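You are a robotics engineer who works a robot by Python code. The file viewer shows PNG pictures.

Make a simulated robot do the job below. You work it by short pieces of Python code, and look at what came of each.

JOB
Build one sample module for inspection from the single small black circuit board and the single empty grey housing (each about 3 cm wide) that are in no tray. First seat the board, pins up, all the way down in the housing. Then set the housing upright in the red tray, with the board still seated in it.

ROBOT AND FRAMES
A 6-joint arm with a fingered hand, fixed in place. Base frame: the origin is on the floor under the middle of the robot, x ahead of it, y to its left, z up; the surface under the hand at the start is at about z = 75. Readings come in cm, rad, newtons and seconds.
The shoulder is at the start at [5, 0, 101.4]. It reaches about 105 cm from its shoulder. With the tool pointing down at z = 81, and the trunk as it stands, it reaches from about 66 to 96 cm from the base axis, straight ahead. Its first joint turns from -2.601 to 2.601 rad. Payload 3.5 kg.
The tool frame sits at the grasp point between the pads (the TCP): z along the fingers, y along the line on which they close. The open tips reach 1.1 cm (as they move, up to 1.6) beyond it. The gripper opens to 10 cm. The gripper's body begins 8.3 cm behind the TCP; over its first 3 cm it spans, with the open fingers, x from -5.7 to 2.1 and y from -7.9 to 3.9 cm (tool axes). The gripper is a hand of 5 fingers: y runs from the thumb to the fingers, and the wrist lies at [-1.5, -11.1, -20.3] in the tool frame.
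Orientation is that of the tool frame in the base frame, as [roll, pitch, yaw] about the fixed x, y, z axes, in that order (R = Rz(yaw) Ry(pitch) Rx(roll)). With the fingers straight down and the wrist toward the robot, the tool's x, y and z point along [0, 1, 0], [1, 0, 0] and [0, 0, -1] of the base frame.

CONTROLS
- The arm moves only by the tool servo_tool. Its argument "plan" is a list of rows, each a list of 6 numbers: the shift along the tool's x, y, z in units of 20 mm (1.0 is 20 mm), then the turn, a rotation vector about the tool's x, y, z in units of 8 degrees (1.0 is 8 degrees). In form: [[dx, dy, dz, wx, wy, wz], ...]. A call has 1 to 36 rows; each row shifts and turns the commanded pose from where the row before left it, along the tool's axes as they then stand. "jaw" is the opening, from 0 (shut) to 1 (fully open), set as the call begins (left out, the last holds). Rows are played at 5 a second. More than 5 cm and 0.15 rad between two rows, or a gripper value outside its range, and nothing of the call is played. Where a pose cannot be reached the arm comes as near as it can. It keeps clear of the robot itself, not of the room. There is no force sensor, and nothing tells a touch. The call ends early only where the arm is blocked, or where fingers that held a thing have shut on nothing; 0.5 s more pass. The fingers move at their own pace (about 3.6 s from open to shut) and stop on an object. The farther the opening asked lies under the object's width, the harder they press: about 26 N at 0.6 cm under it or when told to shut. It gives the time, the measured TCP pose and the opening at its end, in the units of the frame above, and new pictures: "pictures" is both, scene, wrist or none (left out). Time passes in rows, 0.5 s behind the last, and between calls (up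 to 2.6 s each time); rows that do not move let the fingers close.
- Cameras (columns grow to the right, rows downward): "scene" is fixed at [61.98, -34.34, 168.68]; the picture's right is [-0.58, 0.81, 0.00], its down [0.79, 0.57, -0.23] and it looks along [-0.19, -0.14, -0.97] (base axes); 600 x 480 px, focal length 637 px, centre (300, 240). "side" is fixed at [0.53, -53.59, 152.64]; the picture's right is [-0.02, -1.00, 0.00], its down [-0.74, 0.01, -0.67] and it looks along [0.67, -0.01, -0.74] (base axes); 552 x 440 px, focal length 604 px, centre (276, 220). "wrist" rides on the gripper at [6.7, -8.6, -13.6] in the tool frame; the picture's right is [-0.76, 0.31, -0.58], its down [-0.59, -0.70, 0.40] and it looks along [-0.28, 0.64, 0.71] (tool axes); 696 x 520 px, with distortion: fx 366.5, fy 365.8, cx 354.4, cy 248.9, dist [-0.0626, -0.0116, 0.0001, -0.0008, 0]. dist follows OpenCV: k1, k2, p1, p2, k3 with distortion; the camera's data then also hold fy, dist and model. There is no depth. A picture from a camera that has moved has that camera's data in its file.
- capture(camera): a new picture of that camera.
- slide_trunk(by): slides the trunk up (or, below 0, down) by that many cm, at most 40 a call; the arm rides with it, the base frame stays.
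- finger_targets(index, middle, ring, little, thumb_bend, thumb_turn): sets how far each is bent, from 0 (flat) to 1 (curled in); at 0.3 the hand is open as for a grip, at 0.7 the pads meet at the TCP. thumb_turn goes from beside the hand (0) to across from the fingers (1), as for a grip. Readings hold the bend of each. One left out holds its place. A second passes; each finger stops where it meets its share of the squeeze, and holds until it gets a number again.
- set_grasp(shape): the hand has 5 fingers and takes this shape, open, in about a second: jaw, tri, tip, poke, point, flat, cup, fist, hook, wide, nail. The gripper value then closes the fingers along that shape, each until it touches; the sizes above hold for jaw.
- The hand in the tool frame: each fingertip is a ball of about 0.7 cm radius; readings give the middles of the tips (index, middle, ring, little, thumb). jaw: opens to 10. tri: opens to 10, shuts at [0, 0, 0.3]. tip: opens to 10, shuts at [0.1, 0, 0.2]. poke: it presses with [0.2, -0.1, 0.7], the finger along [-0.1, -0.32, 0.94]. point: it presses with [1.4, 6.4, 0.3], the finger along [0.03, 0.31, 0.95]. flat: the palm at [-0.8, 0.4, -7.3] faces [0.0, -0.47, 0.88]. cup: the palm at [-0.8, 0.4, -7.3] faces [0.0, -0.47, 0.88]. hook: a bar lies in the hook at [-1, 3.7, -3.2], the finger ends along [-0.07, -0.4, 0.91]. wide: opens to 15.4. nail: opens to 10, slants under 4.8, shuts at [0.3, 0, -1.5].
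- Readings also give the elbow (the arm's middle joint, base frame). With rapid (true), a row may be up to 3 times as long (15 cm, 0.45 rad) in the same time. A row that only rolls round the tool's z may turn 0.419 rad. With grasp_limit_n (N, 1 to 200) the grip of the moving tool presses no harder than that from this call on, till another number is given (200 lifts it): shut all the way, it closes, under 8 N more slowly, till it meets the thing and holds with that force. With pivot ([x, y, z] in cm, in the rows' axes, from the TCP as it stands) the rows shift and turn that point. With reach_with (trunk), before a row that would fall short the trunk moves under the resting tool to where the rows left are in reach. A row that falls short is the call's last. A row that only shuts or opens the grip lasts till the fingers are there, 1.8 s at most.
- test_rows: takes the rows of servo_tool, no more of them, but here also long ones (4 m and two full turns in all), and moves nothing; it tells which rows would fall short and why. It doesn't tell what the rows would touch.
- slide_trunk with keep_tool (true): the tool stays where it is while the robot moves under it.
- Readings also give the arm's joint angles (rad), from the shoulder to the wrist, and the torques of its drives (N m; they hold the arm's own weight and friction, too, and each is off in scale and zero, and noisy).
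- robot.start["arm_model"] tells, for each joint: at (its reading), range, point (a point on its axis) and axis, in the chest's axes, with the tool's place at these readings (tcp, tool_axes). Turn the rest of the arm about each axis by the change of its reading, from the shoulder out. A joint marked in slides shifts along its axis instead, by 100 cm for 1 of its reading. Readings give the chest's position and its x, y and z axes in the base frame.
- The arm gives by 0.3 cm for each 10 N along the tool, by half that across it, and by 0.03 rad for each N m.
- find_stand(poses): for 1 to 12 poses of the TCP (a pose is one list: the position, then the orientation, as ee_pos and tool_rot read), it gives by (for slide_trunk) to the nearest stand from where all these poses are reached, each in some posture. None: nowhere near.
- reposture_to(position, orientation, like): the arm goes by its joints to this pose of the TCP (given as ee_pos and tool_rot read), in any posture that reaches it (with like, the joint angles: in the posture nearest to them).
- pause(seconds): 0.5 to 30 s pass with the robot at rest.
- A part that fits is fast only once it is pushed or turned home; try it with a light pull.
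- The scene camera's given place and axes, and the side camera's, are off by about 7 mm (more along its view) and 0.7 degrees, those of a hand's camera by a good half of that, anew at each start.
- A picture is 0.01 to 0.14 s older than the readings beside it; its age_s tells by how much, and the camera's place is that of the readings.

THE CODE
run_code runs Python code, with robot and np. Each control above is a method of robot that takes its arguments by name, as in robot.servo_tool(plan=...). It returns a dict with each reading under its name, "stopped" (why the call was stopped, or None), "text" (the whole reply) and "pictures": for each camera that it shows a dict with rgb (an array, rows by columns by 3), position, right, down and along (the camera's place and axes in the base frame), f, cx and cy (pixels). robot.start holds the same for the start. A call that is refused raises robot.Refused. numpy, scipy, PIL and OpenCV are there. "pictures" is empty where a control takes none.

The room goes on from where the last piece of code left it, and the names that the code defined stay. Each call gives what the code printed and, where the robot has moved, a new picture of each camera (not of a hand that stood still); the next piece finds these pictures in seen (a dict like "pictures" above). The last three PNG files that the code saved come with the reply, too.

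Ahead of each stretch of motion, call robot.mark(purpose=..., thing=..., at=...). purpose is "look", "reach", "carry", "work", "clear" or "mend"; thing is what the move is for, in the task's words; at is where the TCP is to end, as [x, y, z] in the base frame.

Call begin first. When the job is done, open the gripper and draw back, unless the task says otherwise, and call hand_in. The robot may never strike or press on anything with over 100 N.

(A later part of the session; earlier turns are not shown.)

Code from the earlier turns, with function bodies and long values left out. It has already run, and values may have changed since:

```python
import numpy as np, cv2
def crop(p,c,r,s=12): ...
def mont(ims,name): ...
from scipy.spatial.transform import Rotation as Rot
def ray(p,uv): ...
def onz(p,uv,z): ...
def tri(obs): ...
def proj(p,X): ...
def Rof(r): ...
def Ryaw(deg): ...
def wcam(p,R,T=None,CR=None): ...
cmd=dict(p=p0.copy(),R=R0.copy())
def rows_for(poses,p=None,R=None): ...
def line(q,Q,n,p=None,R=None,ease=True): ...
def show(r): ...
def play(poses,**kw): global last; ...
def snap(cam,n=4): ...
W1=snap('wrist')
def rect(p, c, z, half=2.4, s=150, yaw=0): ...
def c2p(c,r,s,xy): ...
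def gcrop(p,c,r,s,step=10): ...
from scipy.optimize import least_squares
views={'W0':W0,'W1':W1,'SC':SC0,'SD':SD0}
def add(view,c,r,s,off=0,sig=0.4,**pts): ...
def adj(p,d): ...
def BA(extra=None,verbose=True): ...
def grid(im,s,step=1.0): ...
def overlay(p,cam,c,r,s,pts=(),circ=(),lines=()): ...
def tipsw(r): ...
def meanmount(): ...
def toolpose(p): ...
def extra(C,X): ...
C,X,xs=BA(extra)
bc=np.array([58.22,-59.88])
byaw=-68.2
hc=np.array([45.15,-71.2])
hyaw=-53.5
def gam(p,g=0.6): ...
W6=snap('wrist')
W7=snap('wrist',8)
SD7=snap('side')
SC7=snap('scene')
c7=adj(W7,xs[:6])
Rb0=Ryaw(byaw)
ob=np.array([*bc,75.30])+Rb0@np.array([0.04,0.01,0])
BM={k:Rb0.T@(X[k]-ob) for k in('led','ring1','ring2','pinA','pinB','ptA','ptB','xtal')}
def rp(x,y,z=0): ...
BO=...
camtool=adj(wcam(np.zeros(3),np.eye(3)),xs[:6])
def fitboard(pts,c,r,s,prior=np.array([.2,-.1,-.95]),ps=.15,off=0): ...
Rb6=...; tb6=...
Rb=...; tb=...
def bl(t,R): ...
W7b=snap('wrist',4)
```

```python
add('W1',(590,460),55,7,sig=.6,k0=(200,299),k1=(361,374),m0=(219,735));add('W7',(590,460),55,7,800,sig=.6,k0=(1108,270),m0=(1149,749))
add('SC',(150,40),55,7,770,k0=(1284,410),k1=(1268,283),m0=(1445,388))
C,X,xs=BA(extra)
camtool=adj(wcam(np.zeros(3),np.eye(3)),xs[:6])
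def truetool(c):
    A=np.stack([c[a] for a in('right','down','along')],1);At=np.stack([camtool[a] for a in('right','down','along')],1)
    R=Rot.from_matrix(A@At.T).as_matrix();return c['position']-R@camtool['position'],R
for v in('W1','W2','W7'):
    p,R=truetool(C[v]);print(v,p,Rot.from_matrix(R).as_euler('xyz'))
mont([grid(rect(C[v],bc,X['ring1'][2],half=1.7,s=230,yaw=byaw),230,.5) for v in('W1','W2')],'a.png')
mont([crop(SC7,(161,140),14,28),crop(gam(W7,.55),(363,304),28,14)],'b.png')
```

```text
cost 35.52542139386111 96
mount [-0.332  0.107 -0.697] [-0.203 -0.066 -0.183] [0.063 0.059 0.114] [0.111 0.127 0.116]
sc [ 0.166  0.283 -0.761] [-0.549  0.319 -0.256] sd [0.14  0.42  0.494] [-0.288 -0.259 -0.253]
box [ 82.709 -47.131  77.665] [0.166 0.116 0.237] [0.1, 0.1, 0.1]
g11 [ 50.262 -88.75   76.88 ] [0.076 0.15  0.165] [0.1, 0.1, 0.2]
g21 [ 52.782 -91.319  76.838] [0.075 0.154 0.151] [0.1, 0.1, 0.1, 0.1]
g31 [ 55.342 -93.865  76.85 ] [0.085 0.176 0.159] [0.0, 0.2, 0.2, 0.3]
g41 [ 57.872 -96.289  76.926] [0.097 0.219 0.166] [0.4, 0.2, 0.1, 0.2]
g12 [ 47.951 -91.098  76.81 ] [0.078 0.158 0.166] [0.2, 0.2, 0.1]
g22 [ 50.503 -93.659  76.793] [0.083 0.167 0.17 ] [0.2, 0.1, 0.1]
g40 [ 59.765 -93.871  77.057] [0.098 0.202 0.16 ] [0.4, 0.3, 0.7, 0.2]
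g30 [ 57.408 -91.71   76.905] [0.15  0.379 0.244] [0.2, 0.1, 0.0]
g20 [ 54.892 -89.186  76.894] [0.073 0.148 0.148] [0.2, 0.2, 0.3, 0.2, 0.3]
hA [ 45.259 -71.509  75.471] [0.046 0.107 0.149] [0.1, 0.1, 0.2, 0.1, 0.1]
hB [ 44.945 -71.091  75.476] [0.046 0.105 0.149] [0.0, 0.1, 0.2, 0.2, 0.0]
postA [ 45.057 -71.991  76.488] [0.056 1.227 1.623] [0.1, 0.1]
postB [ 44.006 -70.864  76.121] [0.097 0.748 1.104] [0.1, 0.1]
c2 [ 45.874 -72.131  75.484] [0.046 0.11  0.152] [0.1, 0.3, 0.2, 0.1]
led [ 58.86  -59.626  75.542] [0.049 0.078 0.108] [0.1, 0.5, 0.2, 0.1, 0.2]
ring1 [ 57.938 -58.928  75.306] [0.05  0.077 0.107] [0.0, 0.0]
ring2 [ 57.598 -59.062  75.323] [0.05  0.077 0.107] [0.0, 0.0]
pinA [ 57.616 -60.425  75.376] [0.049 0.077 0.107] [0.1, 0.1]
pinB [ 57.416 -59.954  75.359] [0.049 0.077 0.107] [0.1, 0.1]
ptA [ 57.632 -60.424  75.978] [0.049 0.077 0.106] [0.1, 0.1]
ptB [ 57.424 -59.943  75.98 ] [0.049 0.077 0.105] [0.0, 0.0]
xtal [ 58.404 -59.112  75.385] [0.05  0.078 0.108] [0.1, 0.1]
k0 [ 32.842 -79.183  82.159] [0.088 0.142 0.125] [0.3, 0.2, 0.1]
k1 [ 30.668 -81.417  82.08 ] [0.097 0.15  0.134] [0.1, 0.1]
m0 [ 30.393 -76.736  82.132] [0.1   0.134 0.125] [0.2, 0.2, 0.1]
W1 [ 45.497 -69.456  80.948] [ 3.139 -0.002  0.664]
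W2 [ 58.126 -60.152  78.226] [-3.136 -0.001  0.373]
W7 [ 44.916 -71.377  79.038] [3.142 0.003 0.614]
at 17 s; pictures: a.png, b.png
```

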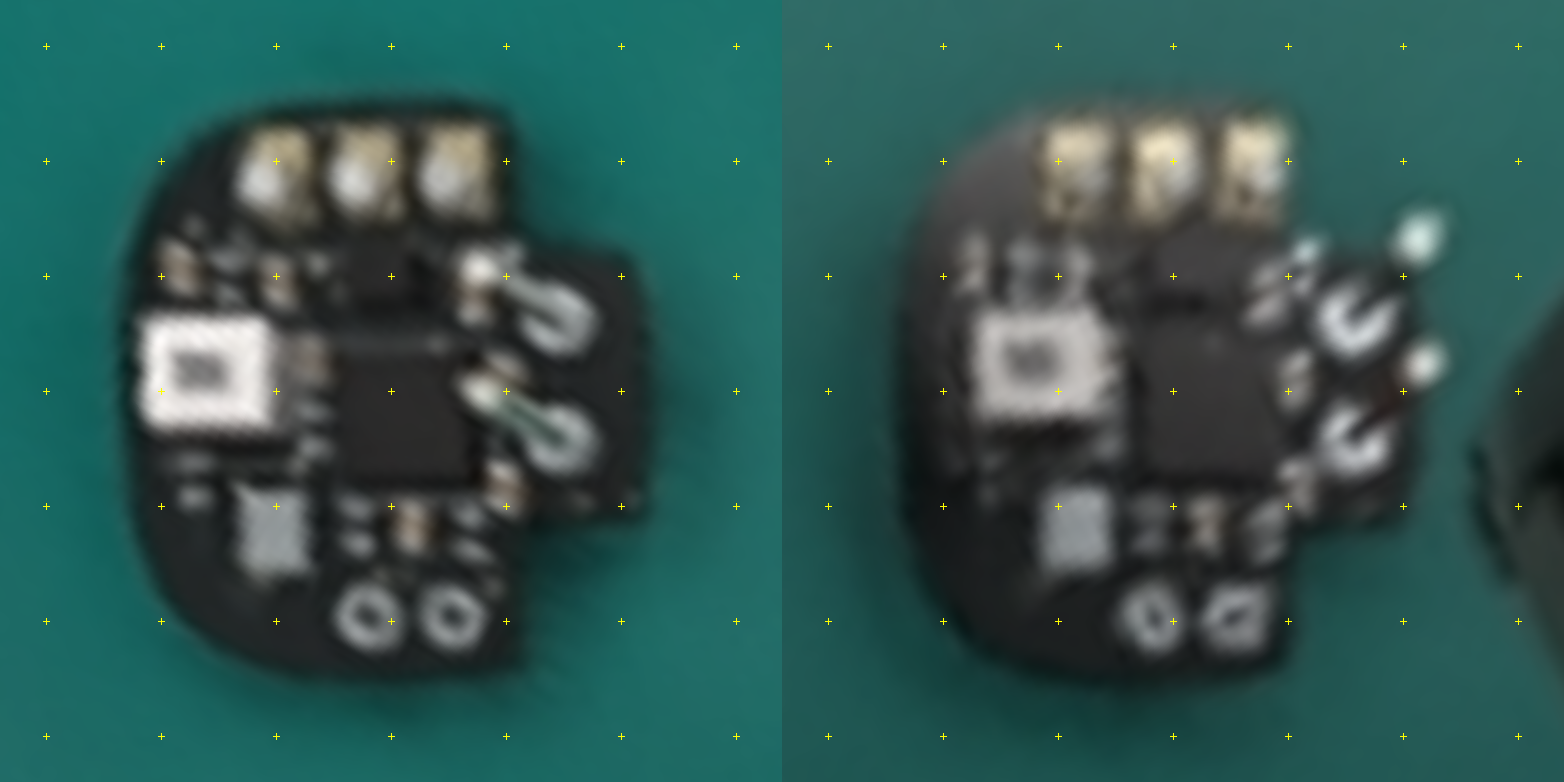

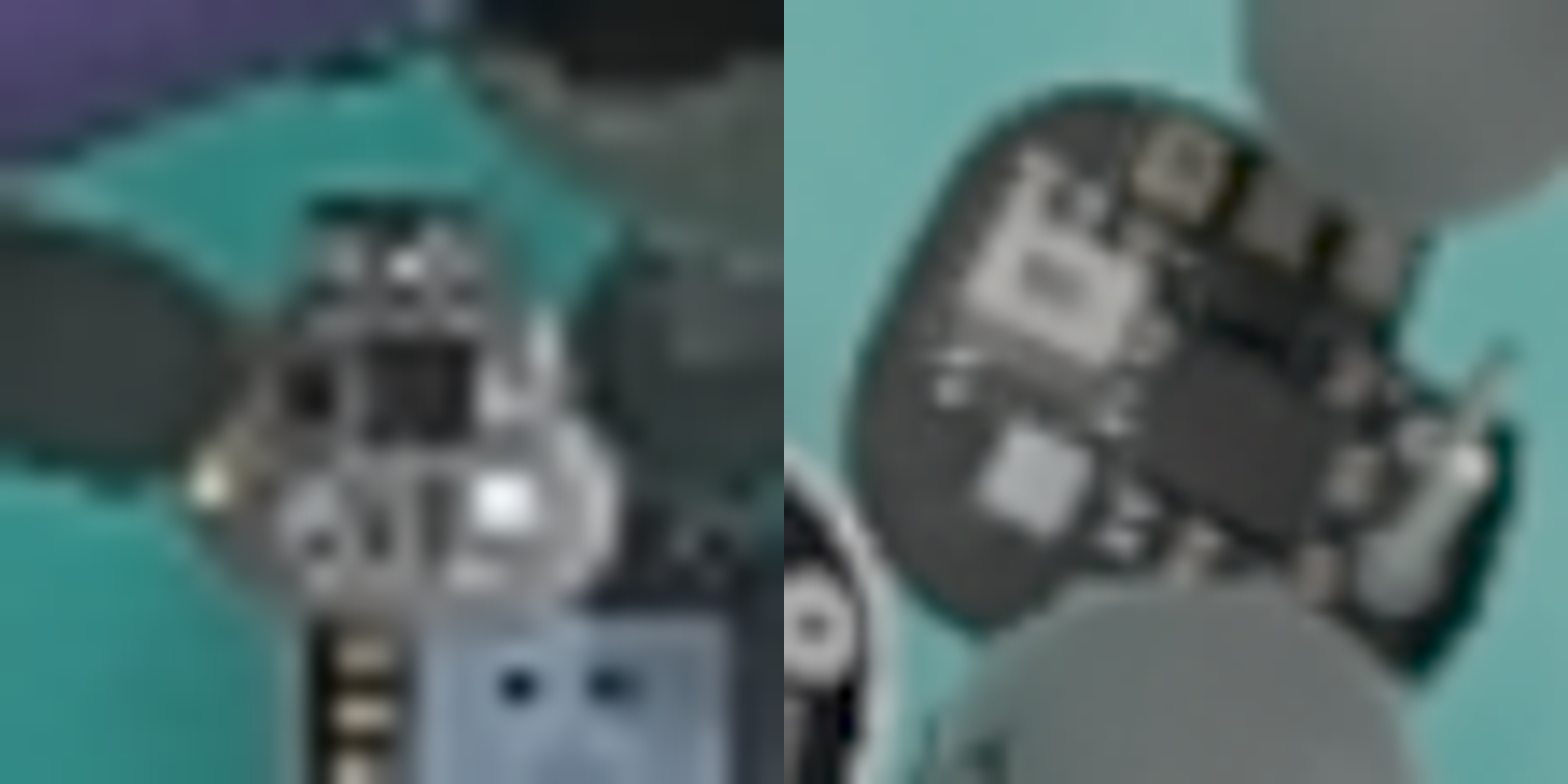

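```python
BM.update(chip=rp(417,420,-.09),chip2=rp(398,277,-.1),ca=rp(509,377,-.05),cb=rp(480,303,-.05),cc=rp(509,489,-.05),cd=rp(418,529,-.05),ce=rp(200,498,-.03),cf=rp(362,509,-.03),cg=rp(362,543,-.03))
def fitw(sets,p,R,prior=np.array([.25,-.1,-.95]),ps=.15):
    def f(x):
        Rr=Rot.from_rotvec(x[3:]).as_matrix();o=[(x[:3]-prior)/ps]
        for cam,c,r,s,off,sg,pts in sets:
            o+=[(proj(cam,p+R@(x[:3]+Rr@BM[k]))[0]-c2p(c,r,s,(xy[0]-off,xy[1])))/sg for k,xy in pts.items()]
        return np.concatenate(o)
    s_=least_squares(f,np.r_[prior,0,0,0],loss='soft_l1');sd=np.sqrt(np.diag(np.linalg.inv(s_.jac.T@s_.jac)))
    print('pos',s_.x[:3],'rot deg',np.degrees(s_.x[3:]),'sd',sd[:3],np.degrees(sd[3:]),'cost',2*s_.cost);print(s_.fun.round(1));return s_.x[:3],Rot.from_rotvec(s_.x[3:]).as_matrix()
p7,R7=truetool(C['W7'])
tb,Rb=fitw([(C['W7'],(363,304),28,14,784,.35,dict(led=(1052,280),xtal=(1035,480),pinB=(1400,570),ptB=(1469,465),ptA=(1503,355),s1=(1182,170),ca=(1350,477),cb=(1345,375),cc=(1315,573),cd=(1195,552),ce=(950,390),cf=(1128,498),cg=(1120,538))),
 (C['SC'],(161,140),14,28,0,.4,dict(xtal=(503,497),led=(378,538),chip=(420,392),chip2=(310,392)))],p7,R7)
print('axes',Rb)
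print(Rot.from_matrix(Rb).as_euler('ZXY',degrees=True))
mont([overlay(gam(W7),camtool,(365,305),35,11,lines=bl(tb,Rb)),overlay(SC7,C['SC'],(163,145),19,20,lines=bl(p7+R7@tb,R7@Rb))],'a.png')
mont([grid(rect(gam(C[v]),hc,76.02,half=1.9,s=200,yaw=-53),200,.5) for v in('W1','W7')],'c.png')
```

```text
pos [ 0.283  0.055 -0.907] rot deg [  8.946 -18.963   5.849] sd [0.028 0.037 0.052] [1.14  1.047 0.785] cost 20.62074391035942
[ 0.2  1.   0.3  0.2  0.2 -0.1 -1.2 -0.4 -0.2  0.3 -0.3  0.9 -0.3 -1.4
 -0.7  0.7 -0.8  0.4  3.1 -0.6  0.3 -0.9  0.5 -0.5  0.3  0.6  1.2 -0.6
 -0.6  0.4 -0.8 -0.  -1.6  0.1 -1.8 -0.1 -1.3]
axes [[ 0.941 -0.125 -0.315]
 [ 0.074  0.983 -0.169]
 [ 0.331  0.136  0.934]]
[  7.259   7.8   -19.514]
at 17 s; pictures: a.png, c.png
```

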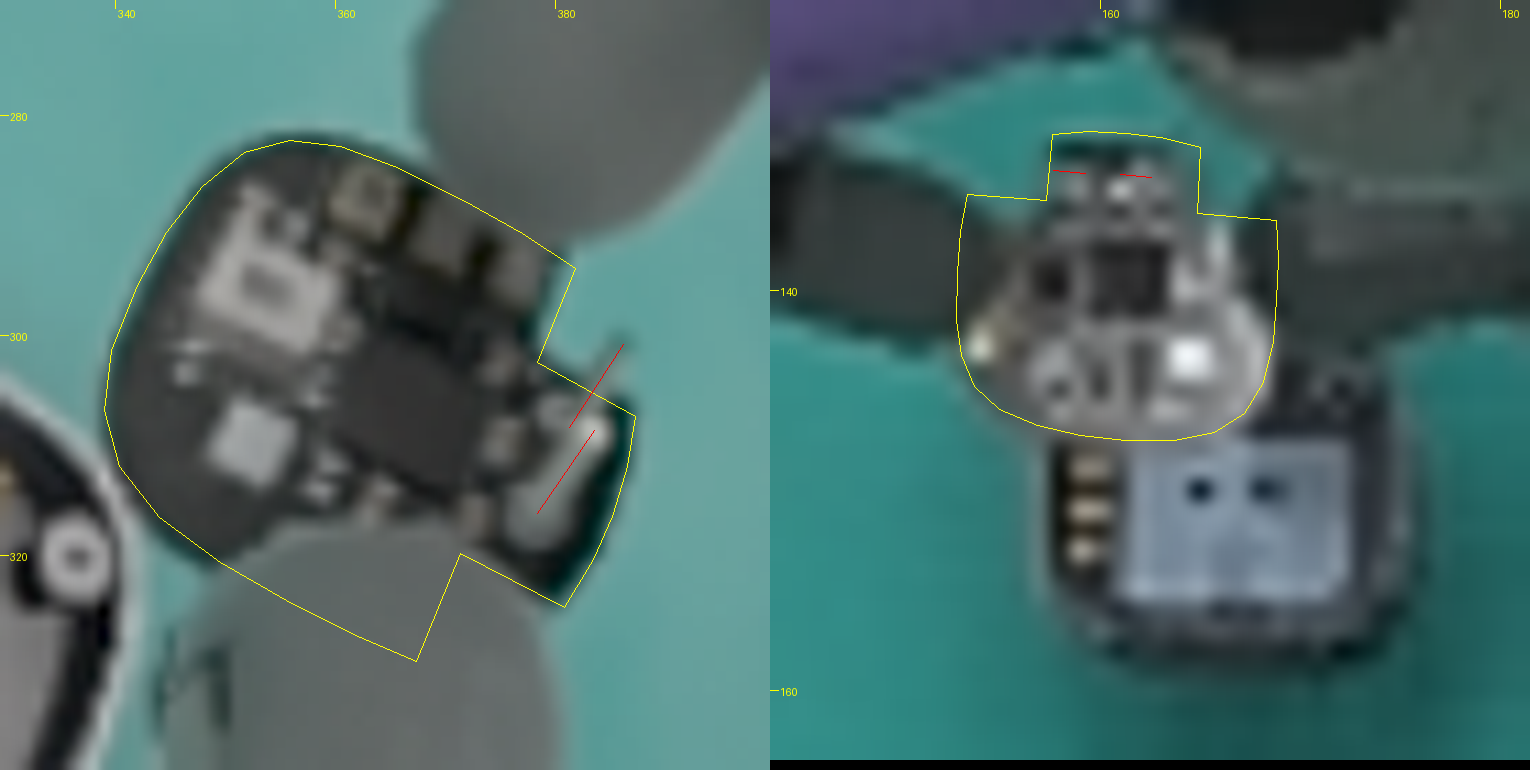

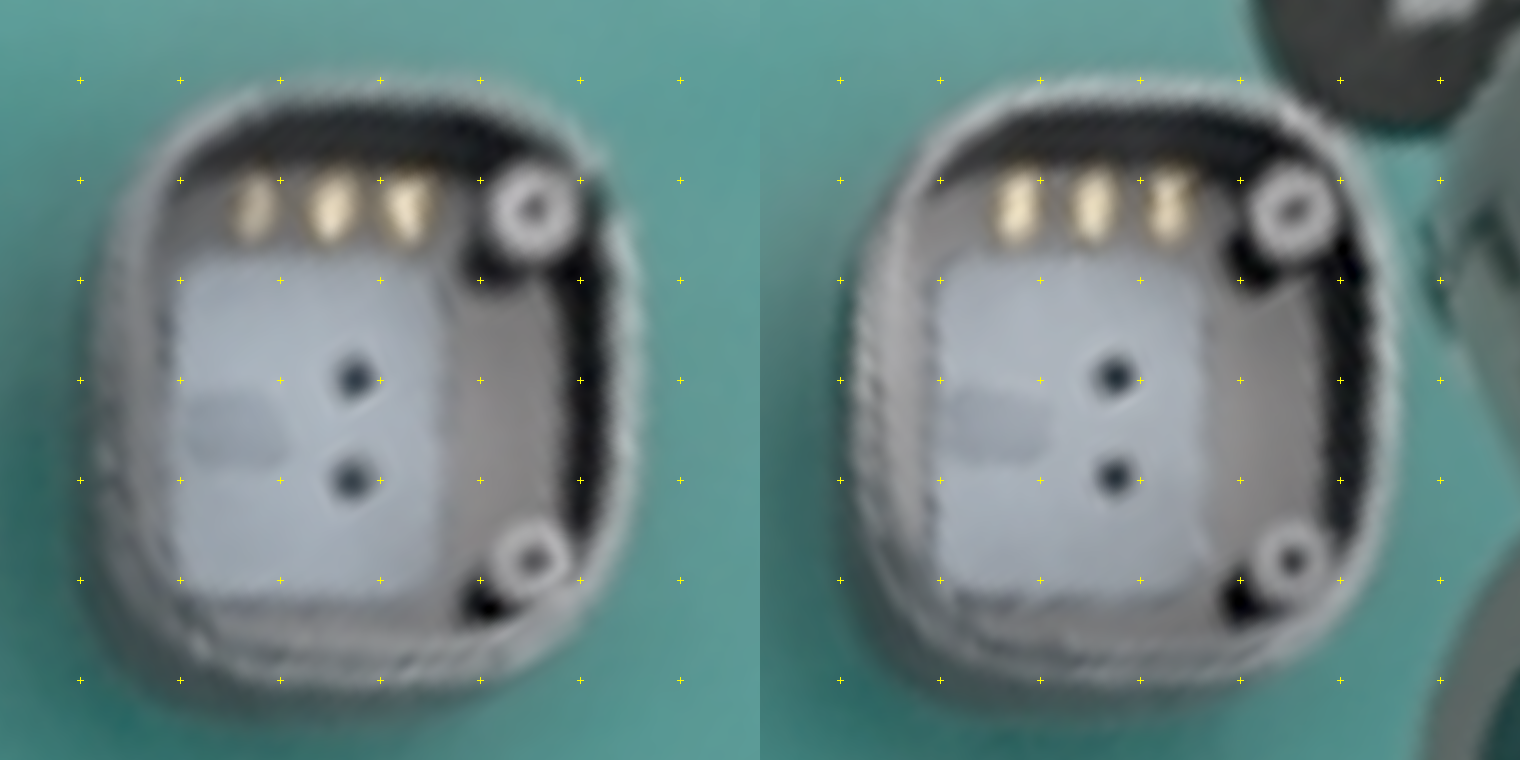

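```python
Rh=Ryaw(-53);oh=np.array([*hc,76.02])+Rh@np.array([0.07,0,0]);print(oh)
tbu=np.array([.31,.02,-.96])
Rt=Ryaw(-47.0)
want=oh+Rh@np.array([0.08,0,-0.8]);pt=want-Rt@tbu
tg=pt-(p7-cmd['p'])*0.6;print(pt,tg)
r8=play(line(tg,Rt,6))
W8=snap('wrist',6);SC8=snap('scene')
c8=adj(W8,xs[:6]);p8,R8=truetool(c8);print(p8,Rot.from_matrix(R8).as_euler('xyz'))
def sq(a,b,z,n=3.2):
    t=np.linspace(0,2*np.pi,81);return np.stack([a*np.sign(np.cos(t))*abs(np.cos(t))**(2/n),b*np.sign(np.sin(t))*abs(np.sin(t))**(2/n),np.full(81,z)],1)
def hl(o=None,R=None):
    o=oh if o is None else o;R=Rh if R is None else R
    return [(o+sq(1.37,1.53,0)@R.T,'cyan'),(o+sq(1.245,1.405,0)@R.T,'cyan')]+[(o+(sq(.215,.215,.04,2)+[-.86,s*.88,0])@R.T,'cyan') for s in(1,-1)]
mont([gcrop(gam(W8),(358,310),38,10),overlay(gam(W8),c8,(358,310),38,10,lines=bl(p8+R8@tb,R8@Rb)+hl())],'a.png')
mont([gcrop(gam(W8),(445,110),50,8),gcrop(SC8,(165,148),18,22)],'b.png')
overlay(gam(W7),C['W7'],(320,326),38,10,lines=hl()).save('c.png')
```

```text
[ 45.206 -71.158  76.02 ]
[ 45.029 -71.307  75.86 ] [ 45.103 -71.298  75.777]
stopped None t 18.4 pos [44.95, -71.12, 75.75] rot [-3.137, -0.003, 0.75] gap 1.68
 cmd [ 45.103 -71.298  75.777] [3.142 0.    0.75 ]
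 tips [[0.33, 1.46, -1.49], [-0.8, -1.5, -4.61], [-2.29, -1.97, -5.2], [-3.18, -1.81, -6.05], [0.27, -1.7, -1.57]] bend [0.74, 1.0, 1.0, 1.0, 0.47, 1.0]
 q [1.117, 1.497, 0.0, 0.234, 0.23, -0.892, -0.384] tau [0.1, 18.11, -1.59, -2.32, 0.17, 0.87, 0.17] chest [-0.0, -0.05, 101.39]
[ 44.886 -71.171  75.751] [-3.139 -0.005  0.749]
at 18 s; pictures: scene, wrist, side, a.png, b.png, c.png
```

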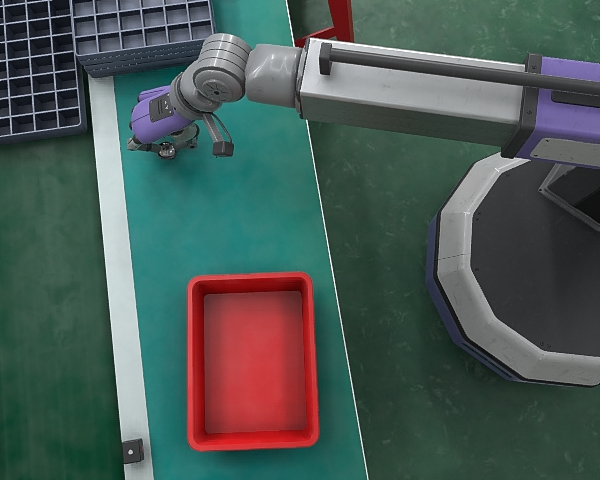

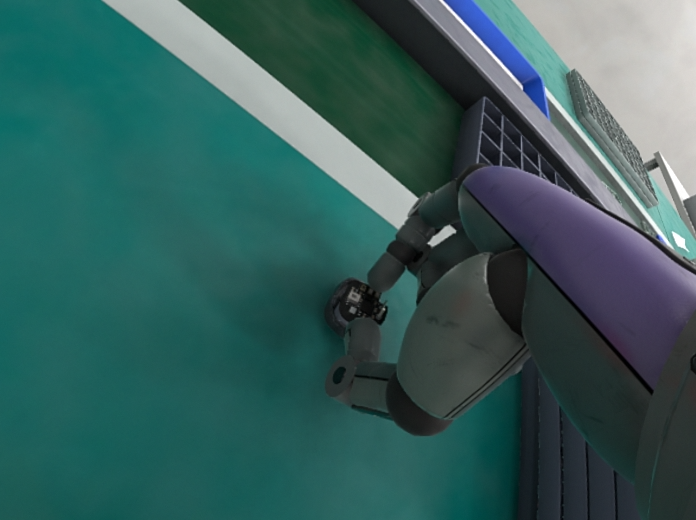

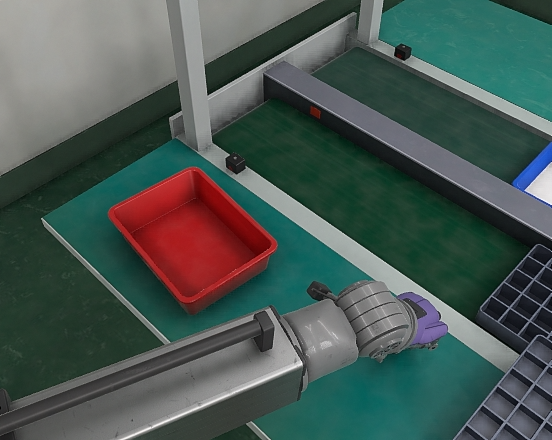

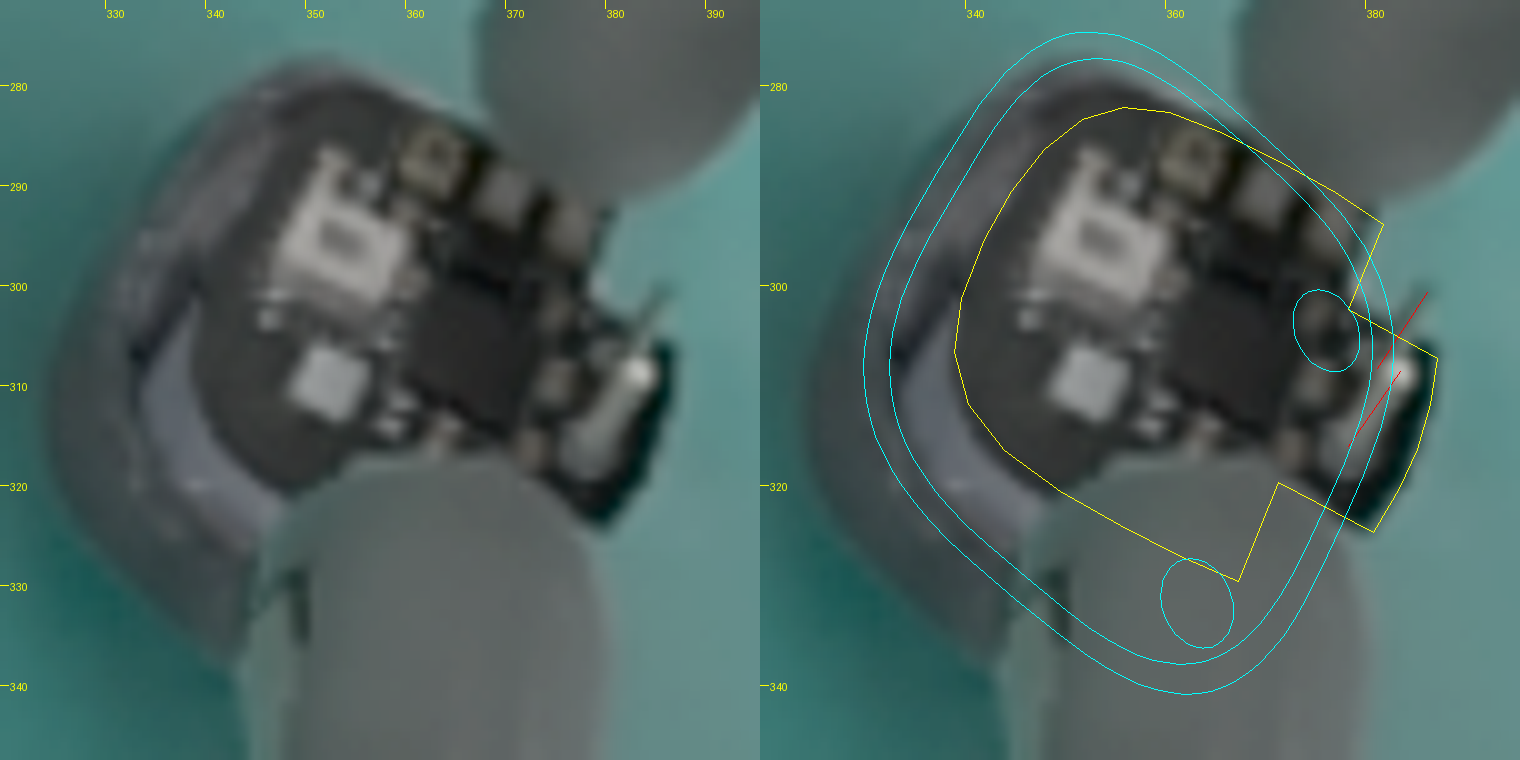

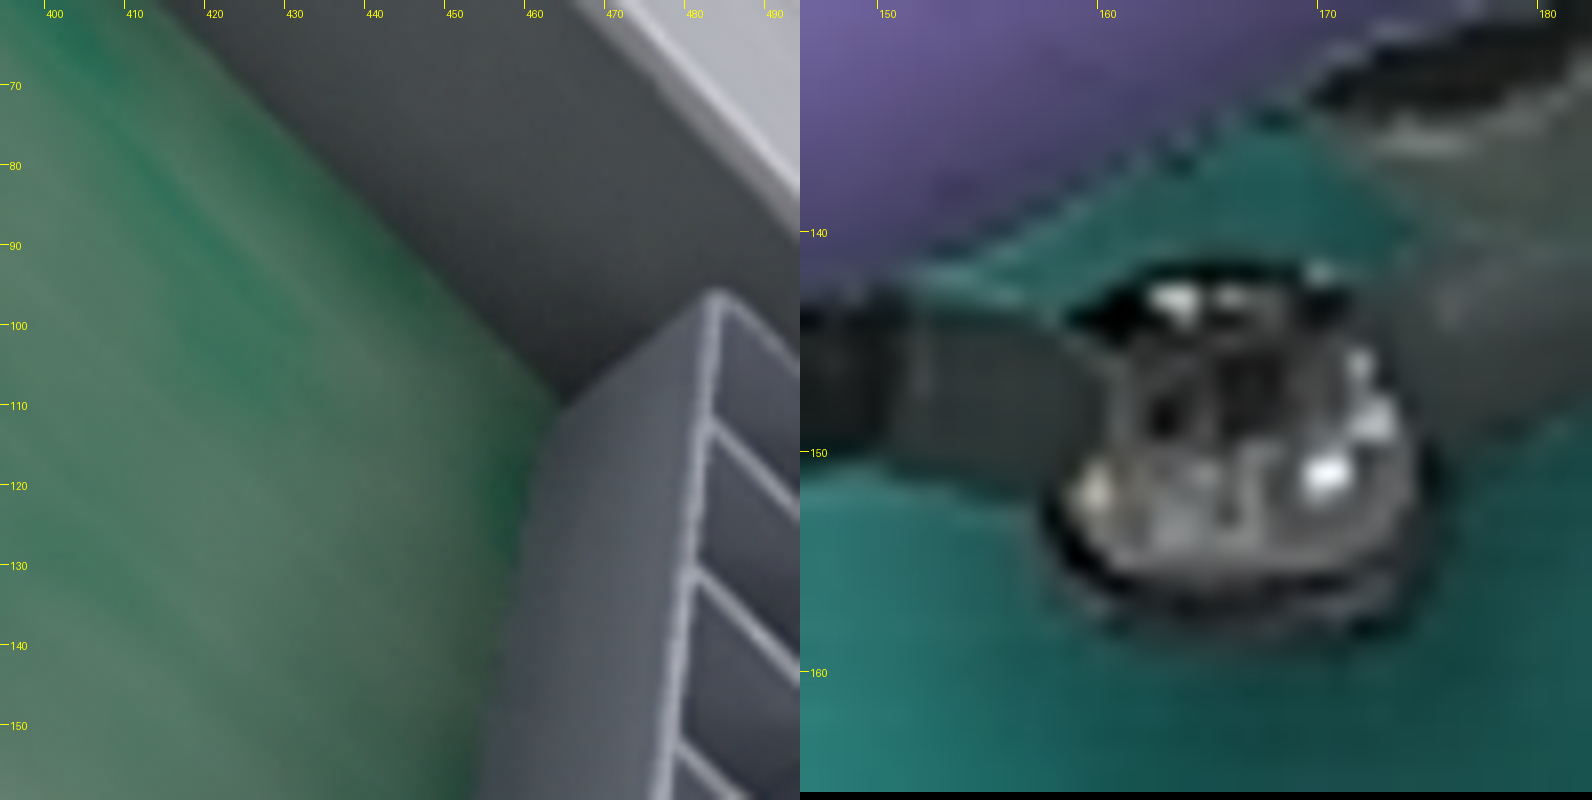

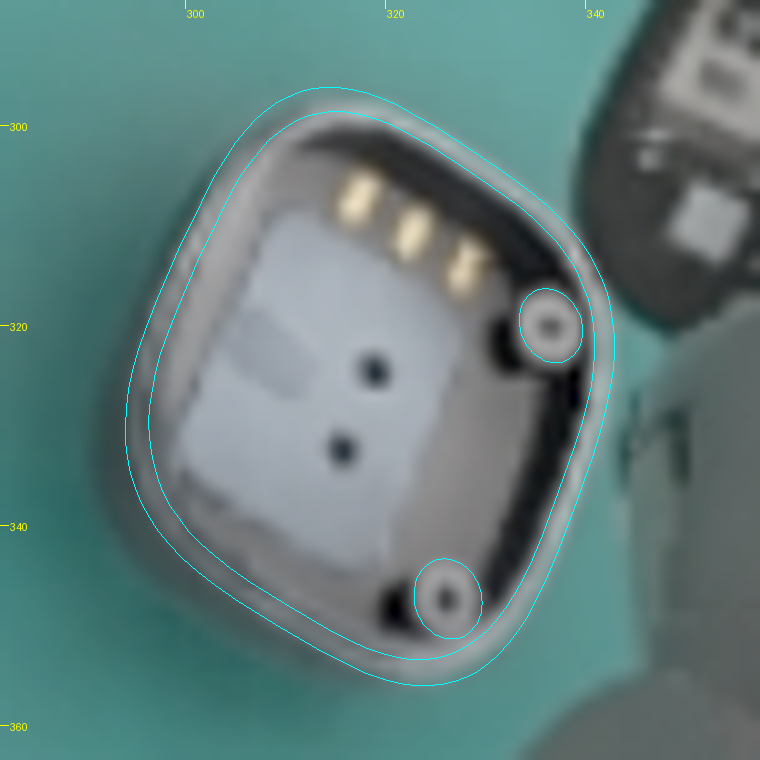

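```python
def sq(a,b,z,n=2.85):
    t=np.linspace(0,2*np.pi,81);return np.stack([a*np.sign(np.cos(t))*abs(np.cos(t))**(2/n),b*np.sign(np.sin(t))*abs(np.sin(t))**(2/n),np.full(81,z)],1)
g8=gam(c8,.5)
mont([grid(rect(c,oh,76.02,half=1.9,s=200,yaw=-53),200,.5) for c in(gam(C['W7']),g8)],'a.png')
mont([grid(rect(c,oh,75.47,half=1.9,s=200,yaw=-53),200,.5) for c in(gam(C['W7']),g8)],'b.png')
mont([overlay(gam(W8),c8,(505,135),45,8,pts=[X[k] for k in X if k[0]=='g']),gcrop(gam(W8),(505,135),45,8)],'c.png')
```

```text
at 18 s; pictures: a.png, b.png, c.png
```

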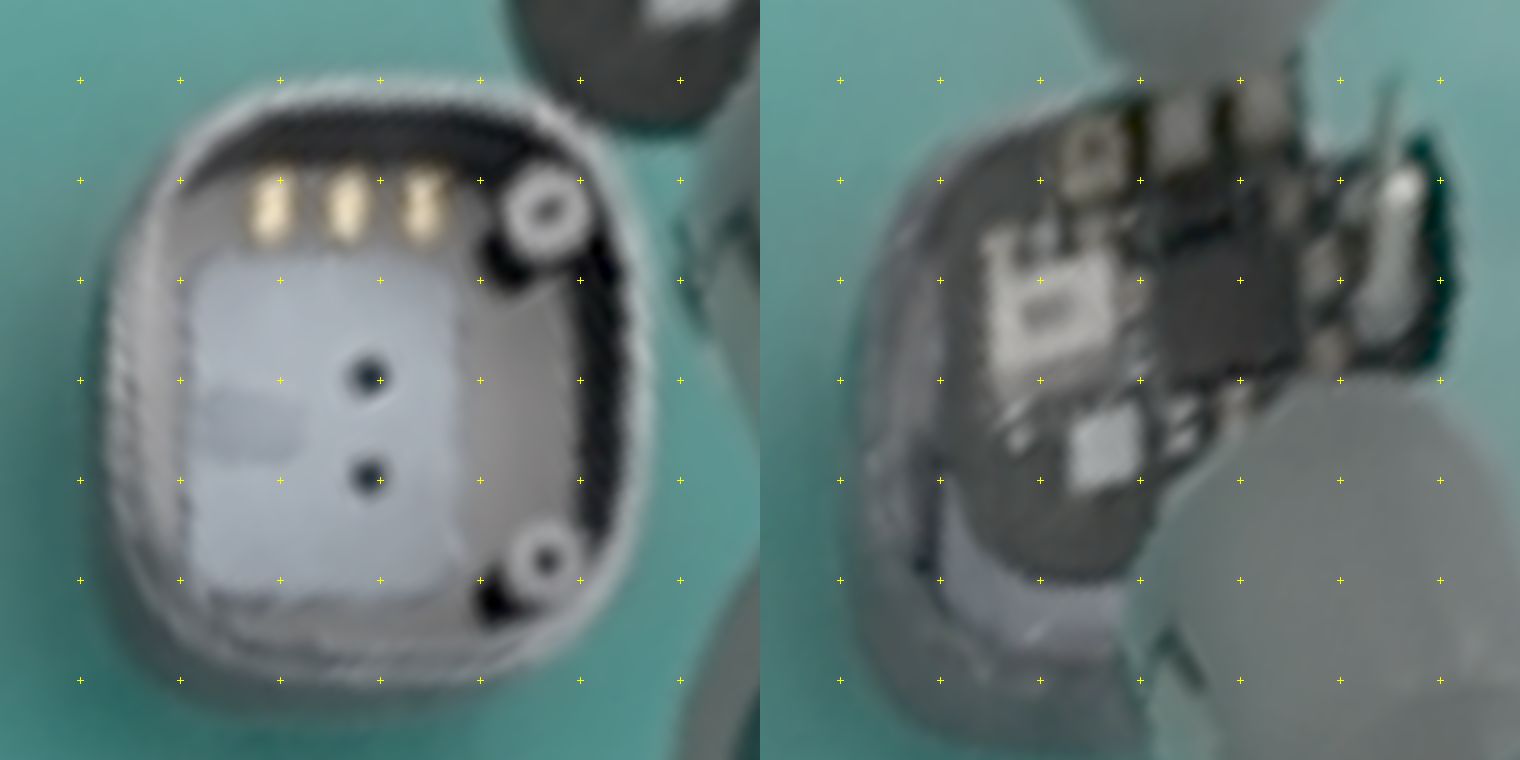

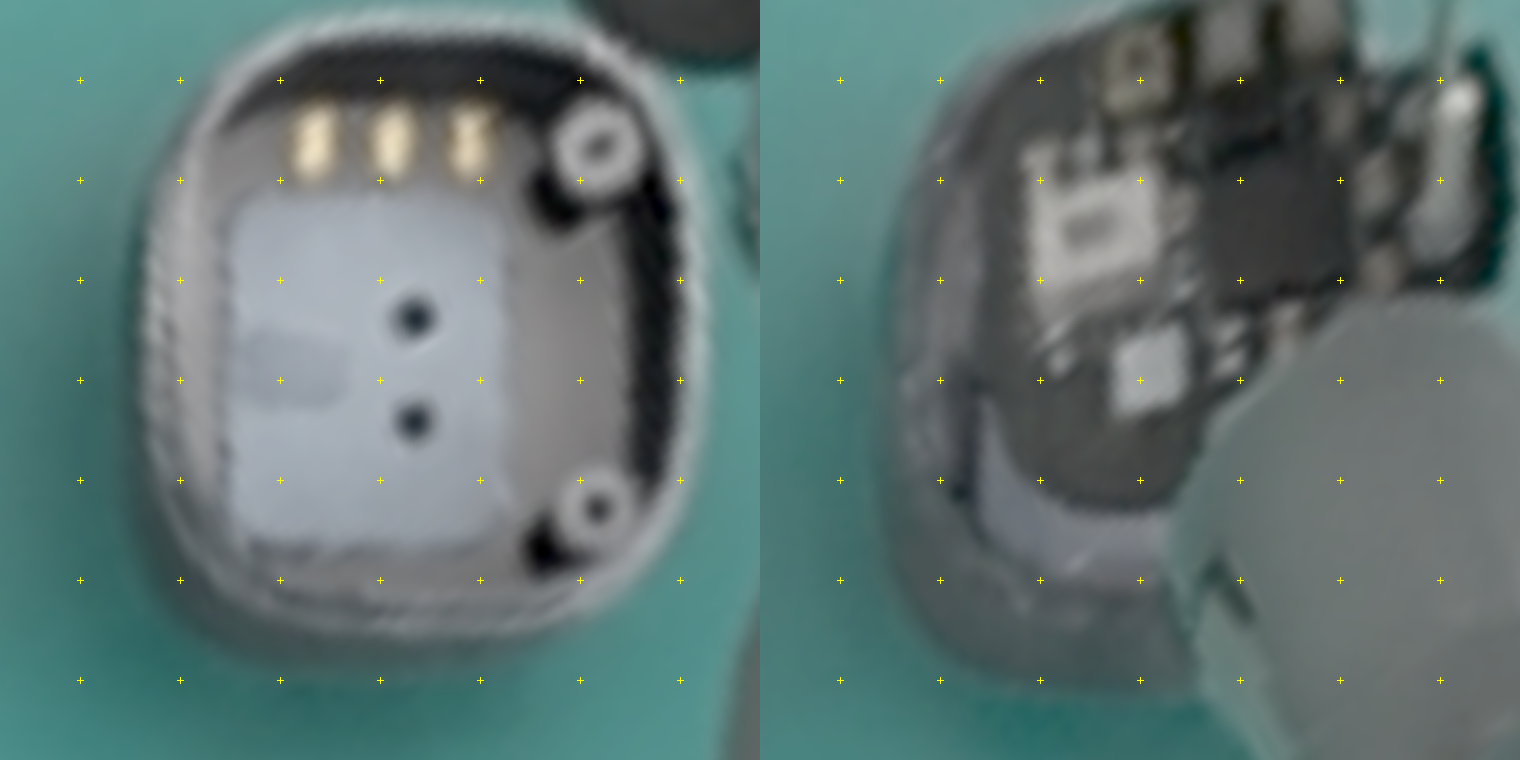

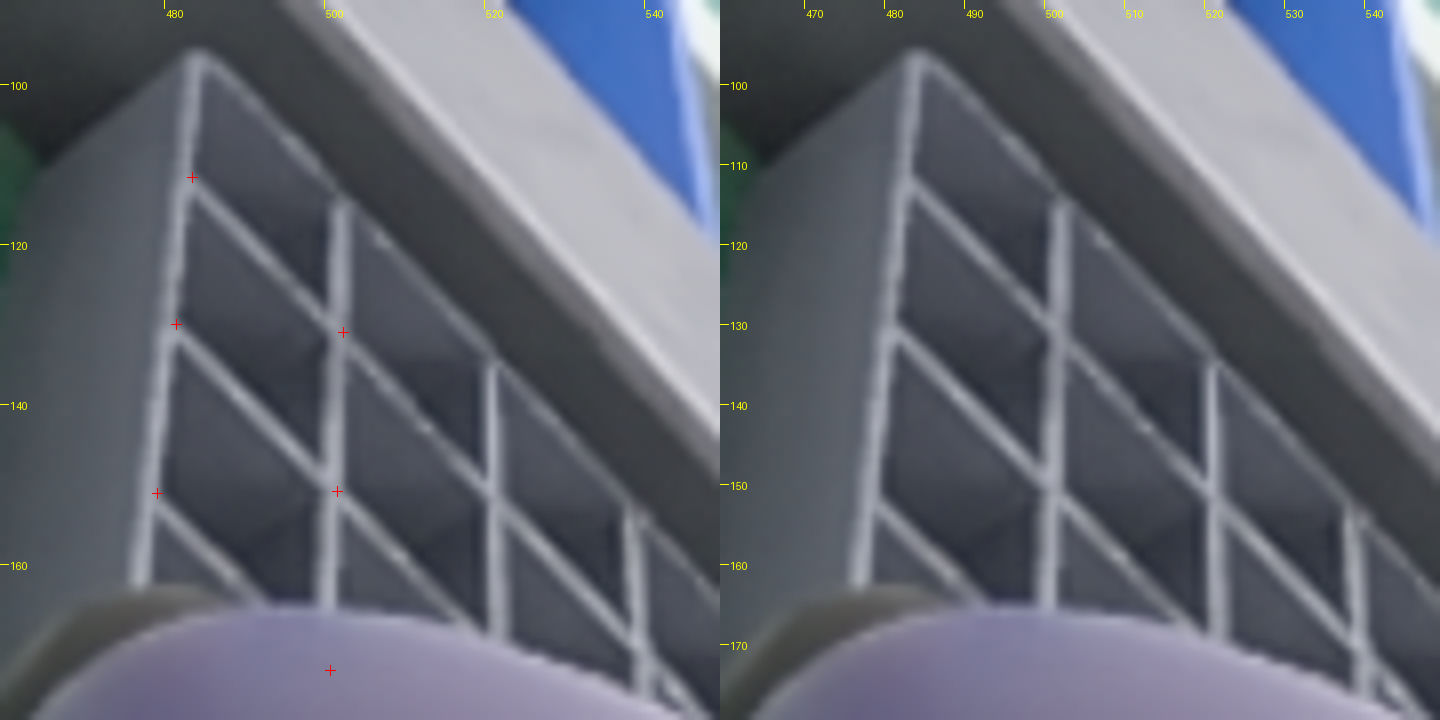

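```python
c8b=dict(c8,position=c8['position']+Rh@np.array([-.03,.05,0]));p8,R8=truetool(c8b)
tb8,Rb8=fitw([(c8b,(358,310),38,10,0,.35,dict(led=(341,240),xtal=(329,384),pinB=(590,447),ptB=(640,373),ptA=(665,293),s1=(434,162),ca=(556,381),cb=(553,312),cc=(532,450),cd=(443,435),ce=(269,319),cf=(397,398),cg=(391,426))),
 (C['SC'],(165,148),18,22,800,.3,dict(xtal=(1326,471),led=(1230,503),chip=(1254,390),chip2=(1163,406),s1=(1098,488)))],p8,R8,prior=np.array([.3,-.08,-1.0]),ps=.1)
for t_,R_ in((tb8,Rb8),(tbu,Rb)):
    print('board in housing',Rh.T@(p8+R8@t_-oh),Rot.from_matrix(Rh.T@R8@R_).as_euler('ZXY',degrees=True))
    O=((p8+(t_+BO@R_.T)@R8.T)-oh)@Rh;print(O[[0,2,5,8,9,12,15,17,19,23]])
print('tips',(p8+np.array(r8['fingertips'])[[0,4]]@R8.T-oh)@Rh)
print('err',Rh.T@(p8-cmd['p']))
overlay(SC8,C['SC'],(165,148),18,22,lines=bl(p8+R8@tb8,R8@Rb8)+hl()).save('a.png')
```

```text
pos [ 0.282  0.052 -0.917] rot deg [  8.351 -19.163   5.686] sd [0.022 0.028 0.04 ] [1.25  0.996 0.796] cost 17.677550812187608
[-0.2  1.3  0.8  0.5  0.3  0.1 -1.2 -0.1 -0.1  0.2 -0.3  0.8 -0.2 -0.9
 -1.2  0.5 -1.   0.2  1.8 -1.1  0.2 -0.6  0.5 -0.5  0.5  0.5  0.7 -0.7
 -0.8  0.1 -0.7  0.3  0.  -0.7 -0.5  0.1 -0.5  1.6 -1.5]
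board in housing [-0.012 -0.106 -0.649] [  1.05    7.431 -19.405]
[[-0.581  1.119 -0.682]
 [-0.027  1.143 -0.483]
 [ 0.756  0.932 -0.236]
 [ 1.05   0.075 -0.249]
 [ 1.061 -0.27  -0.293]
 [ 0.815 -1.177 -0.504]
 [ 0.018 -1.349 -0.809]
 [-0.537 -1.291 -0.996]
 [-1.012 -0.653 -1.077]
 [-1.033  0.502 -0.926]]
board in housing [ 0.013 -0.141 -0.692] [  1.301   7.999 -19.264]
[[-0.562  1.081 -0.712]
 [-0.008  1.106 -0.514]
 [ 0.776  0.896 -0.271]
 [ 1.075  0.041 -0.294]
 [ 1.087 -0.303 -0.341]
 [ 0.845 -1.209 -0.56 ]
 [ 0.048 -1.382 -0.864]
 [-0.507 -1.325 -1.05 ]
 [-0.986 -0.689 -1.123]
 [-1.012  0.465 -0.96 ]]
tips [[ 0.179  1.291 -1.218]
 [-0.207 -1.846 -1.307]]
err [-0.127 -0.182  0.026]
at 18 s; pictures: a.png
```

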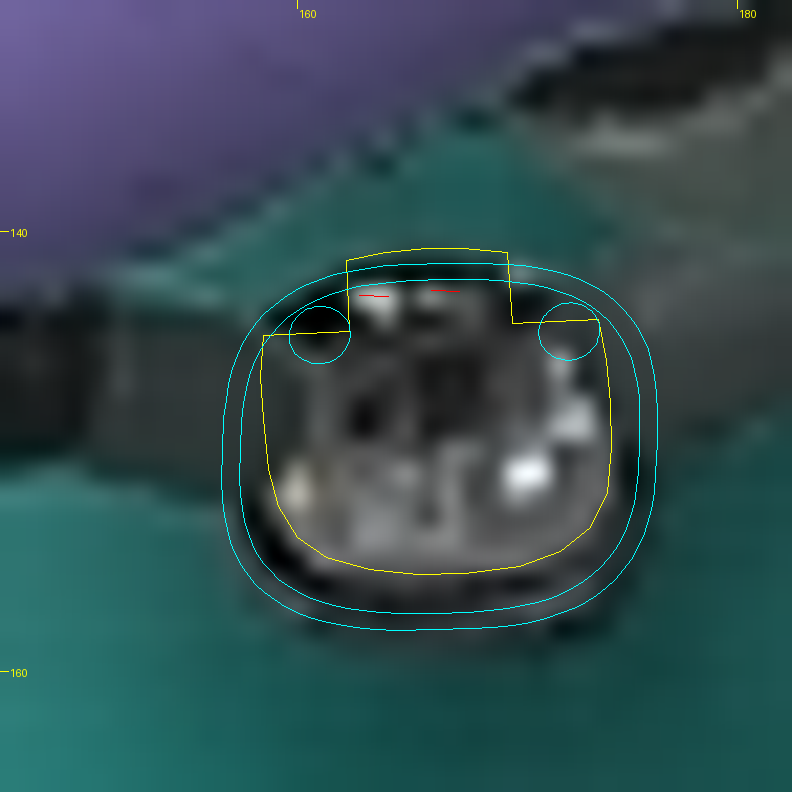

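```python
b0=cmd['p'].copy();Q=cmd['R']
r9=play([(b0+Rh@np.array(d),Q) for d in[(.09,.12,.02),(.09,.12,.12),(.09,.12,.3),(.09,.12,.46)]])
W9=snap('wrist',6);SC9=snap('scene')
c9=adj(W9,xs[:6]);p9,R9=truetool(c9);print(p9,Rot.from_matrix(R9).as_euler('xyz'))
print('board in housing',Rh.T@(p9+R9@tb8-oh))
mont([gcrop(gam(W9,.5),(362,306),38,10),overlay(gam(W9,.5),c9,(362,306),38,10,lines=bl(p9+R9@tb8,R9@Rb8)+hl())],'a.png')
mont([grid(rect(c,oh,76.02,half=1.9,s=200,yaw=-53),200,.5) for c in(gam(c8b,.5),gam(c9,.5))],'b.png')
mont([gcrop(gam(SC9,.7),(165,148),18,22),overlay(gam(SC9,.7),C['SC'],(165,148),18,22,lines=bl(p9+R9@tb8,R9@Rb8)+hl())],'c.png')
```

```text
stopped None t 19.5 pos [45.19, -71.31, 75.55] rot [-3.137, -0.005, 0.748] gap 1.74
 cmd [ 45.247 -71.34   75.317] [3.142 0.    0.75 ]
 tips [[0.26, 1.62, -1.38], [-0.8, -1.5, -4.61], [-2.38, -1.95, -5.21], [-3.22, -1.64, -6.13], [0.21, -1.6, -1.62]] bend [0.73, 1.0, 1.0, 1.0, 0.47, 1.0]
 q [1.114, 1.494, 0.0, 0.237, 0.229, -0.887, -0.38] tau [-0.31, 18.13, -1.53, -2.25, 0.06, 0.83, 0.17] chest [-0.0, -0.04, 101.39]
[ 45.131 -71.387  75.336] [-3.138 -0.004  0.749]
board in housing [ 0.085  0.164 -0.234]
at 20 s; pictures: scene, wrist, side, a.png, b.png, c.png
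```

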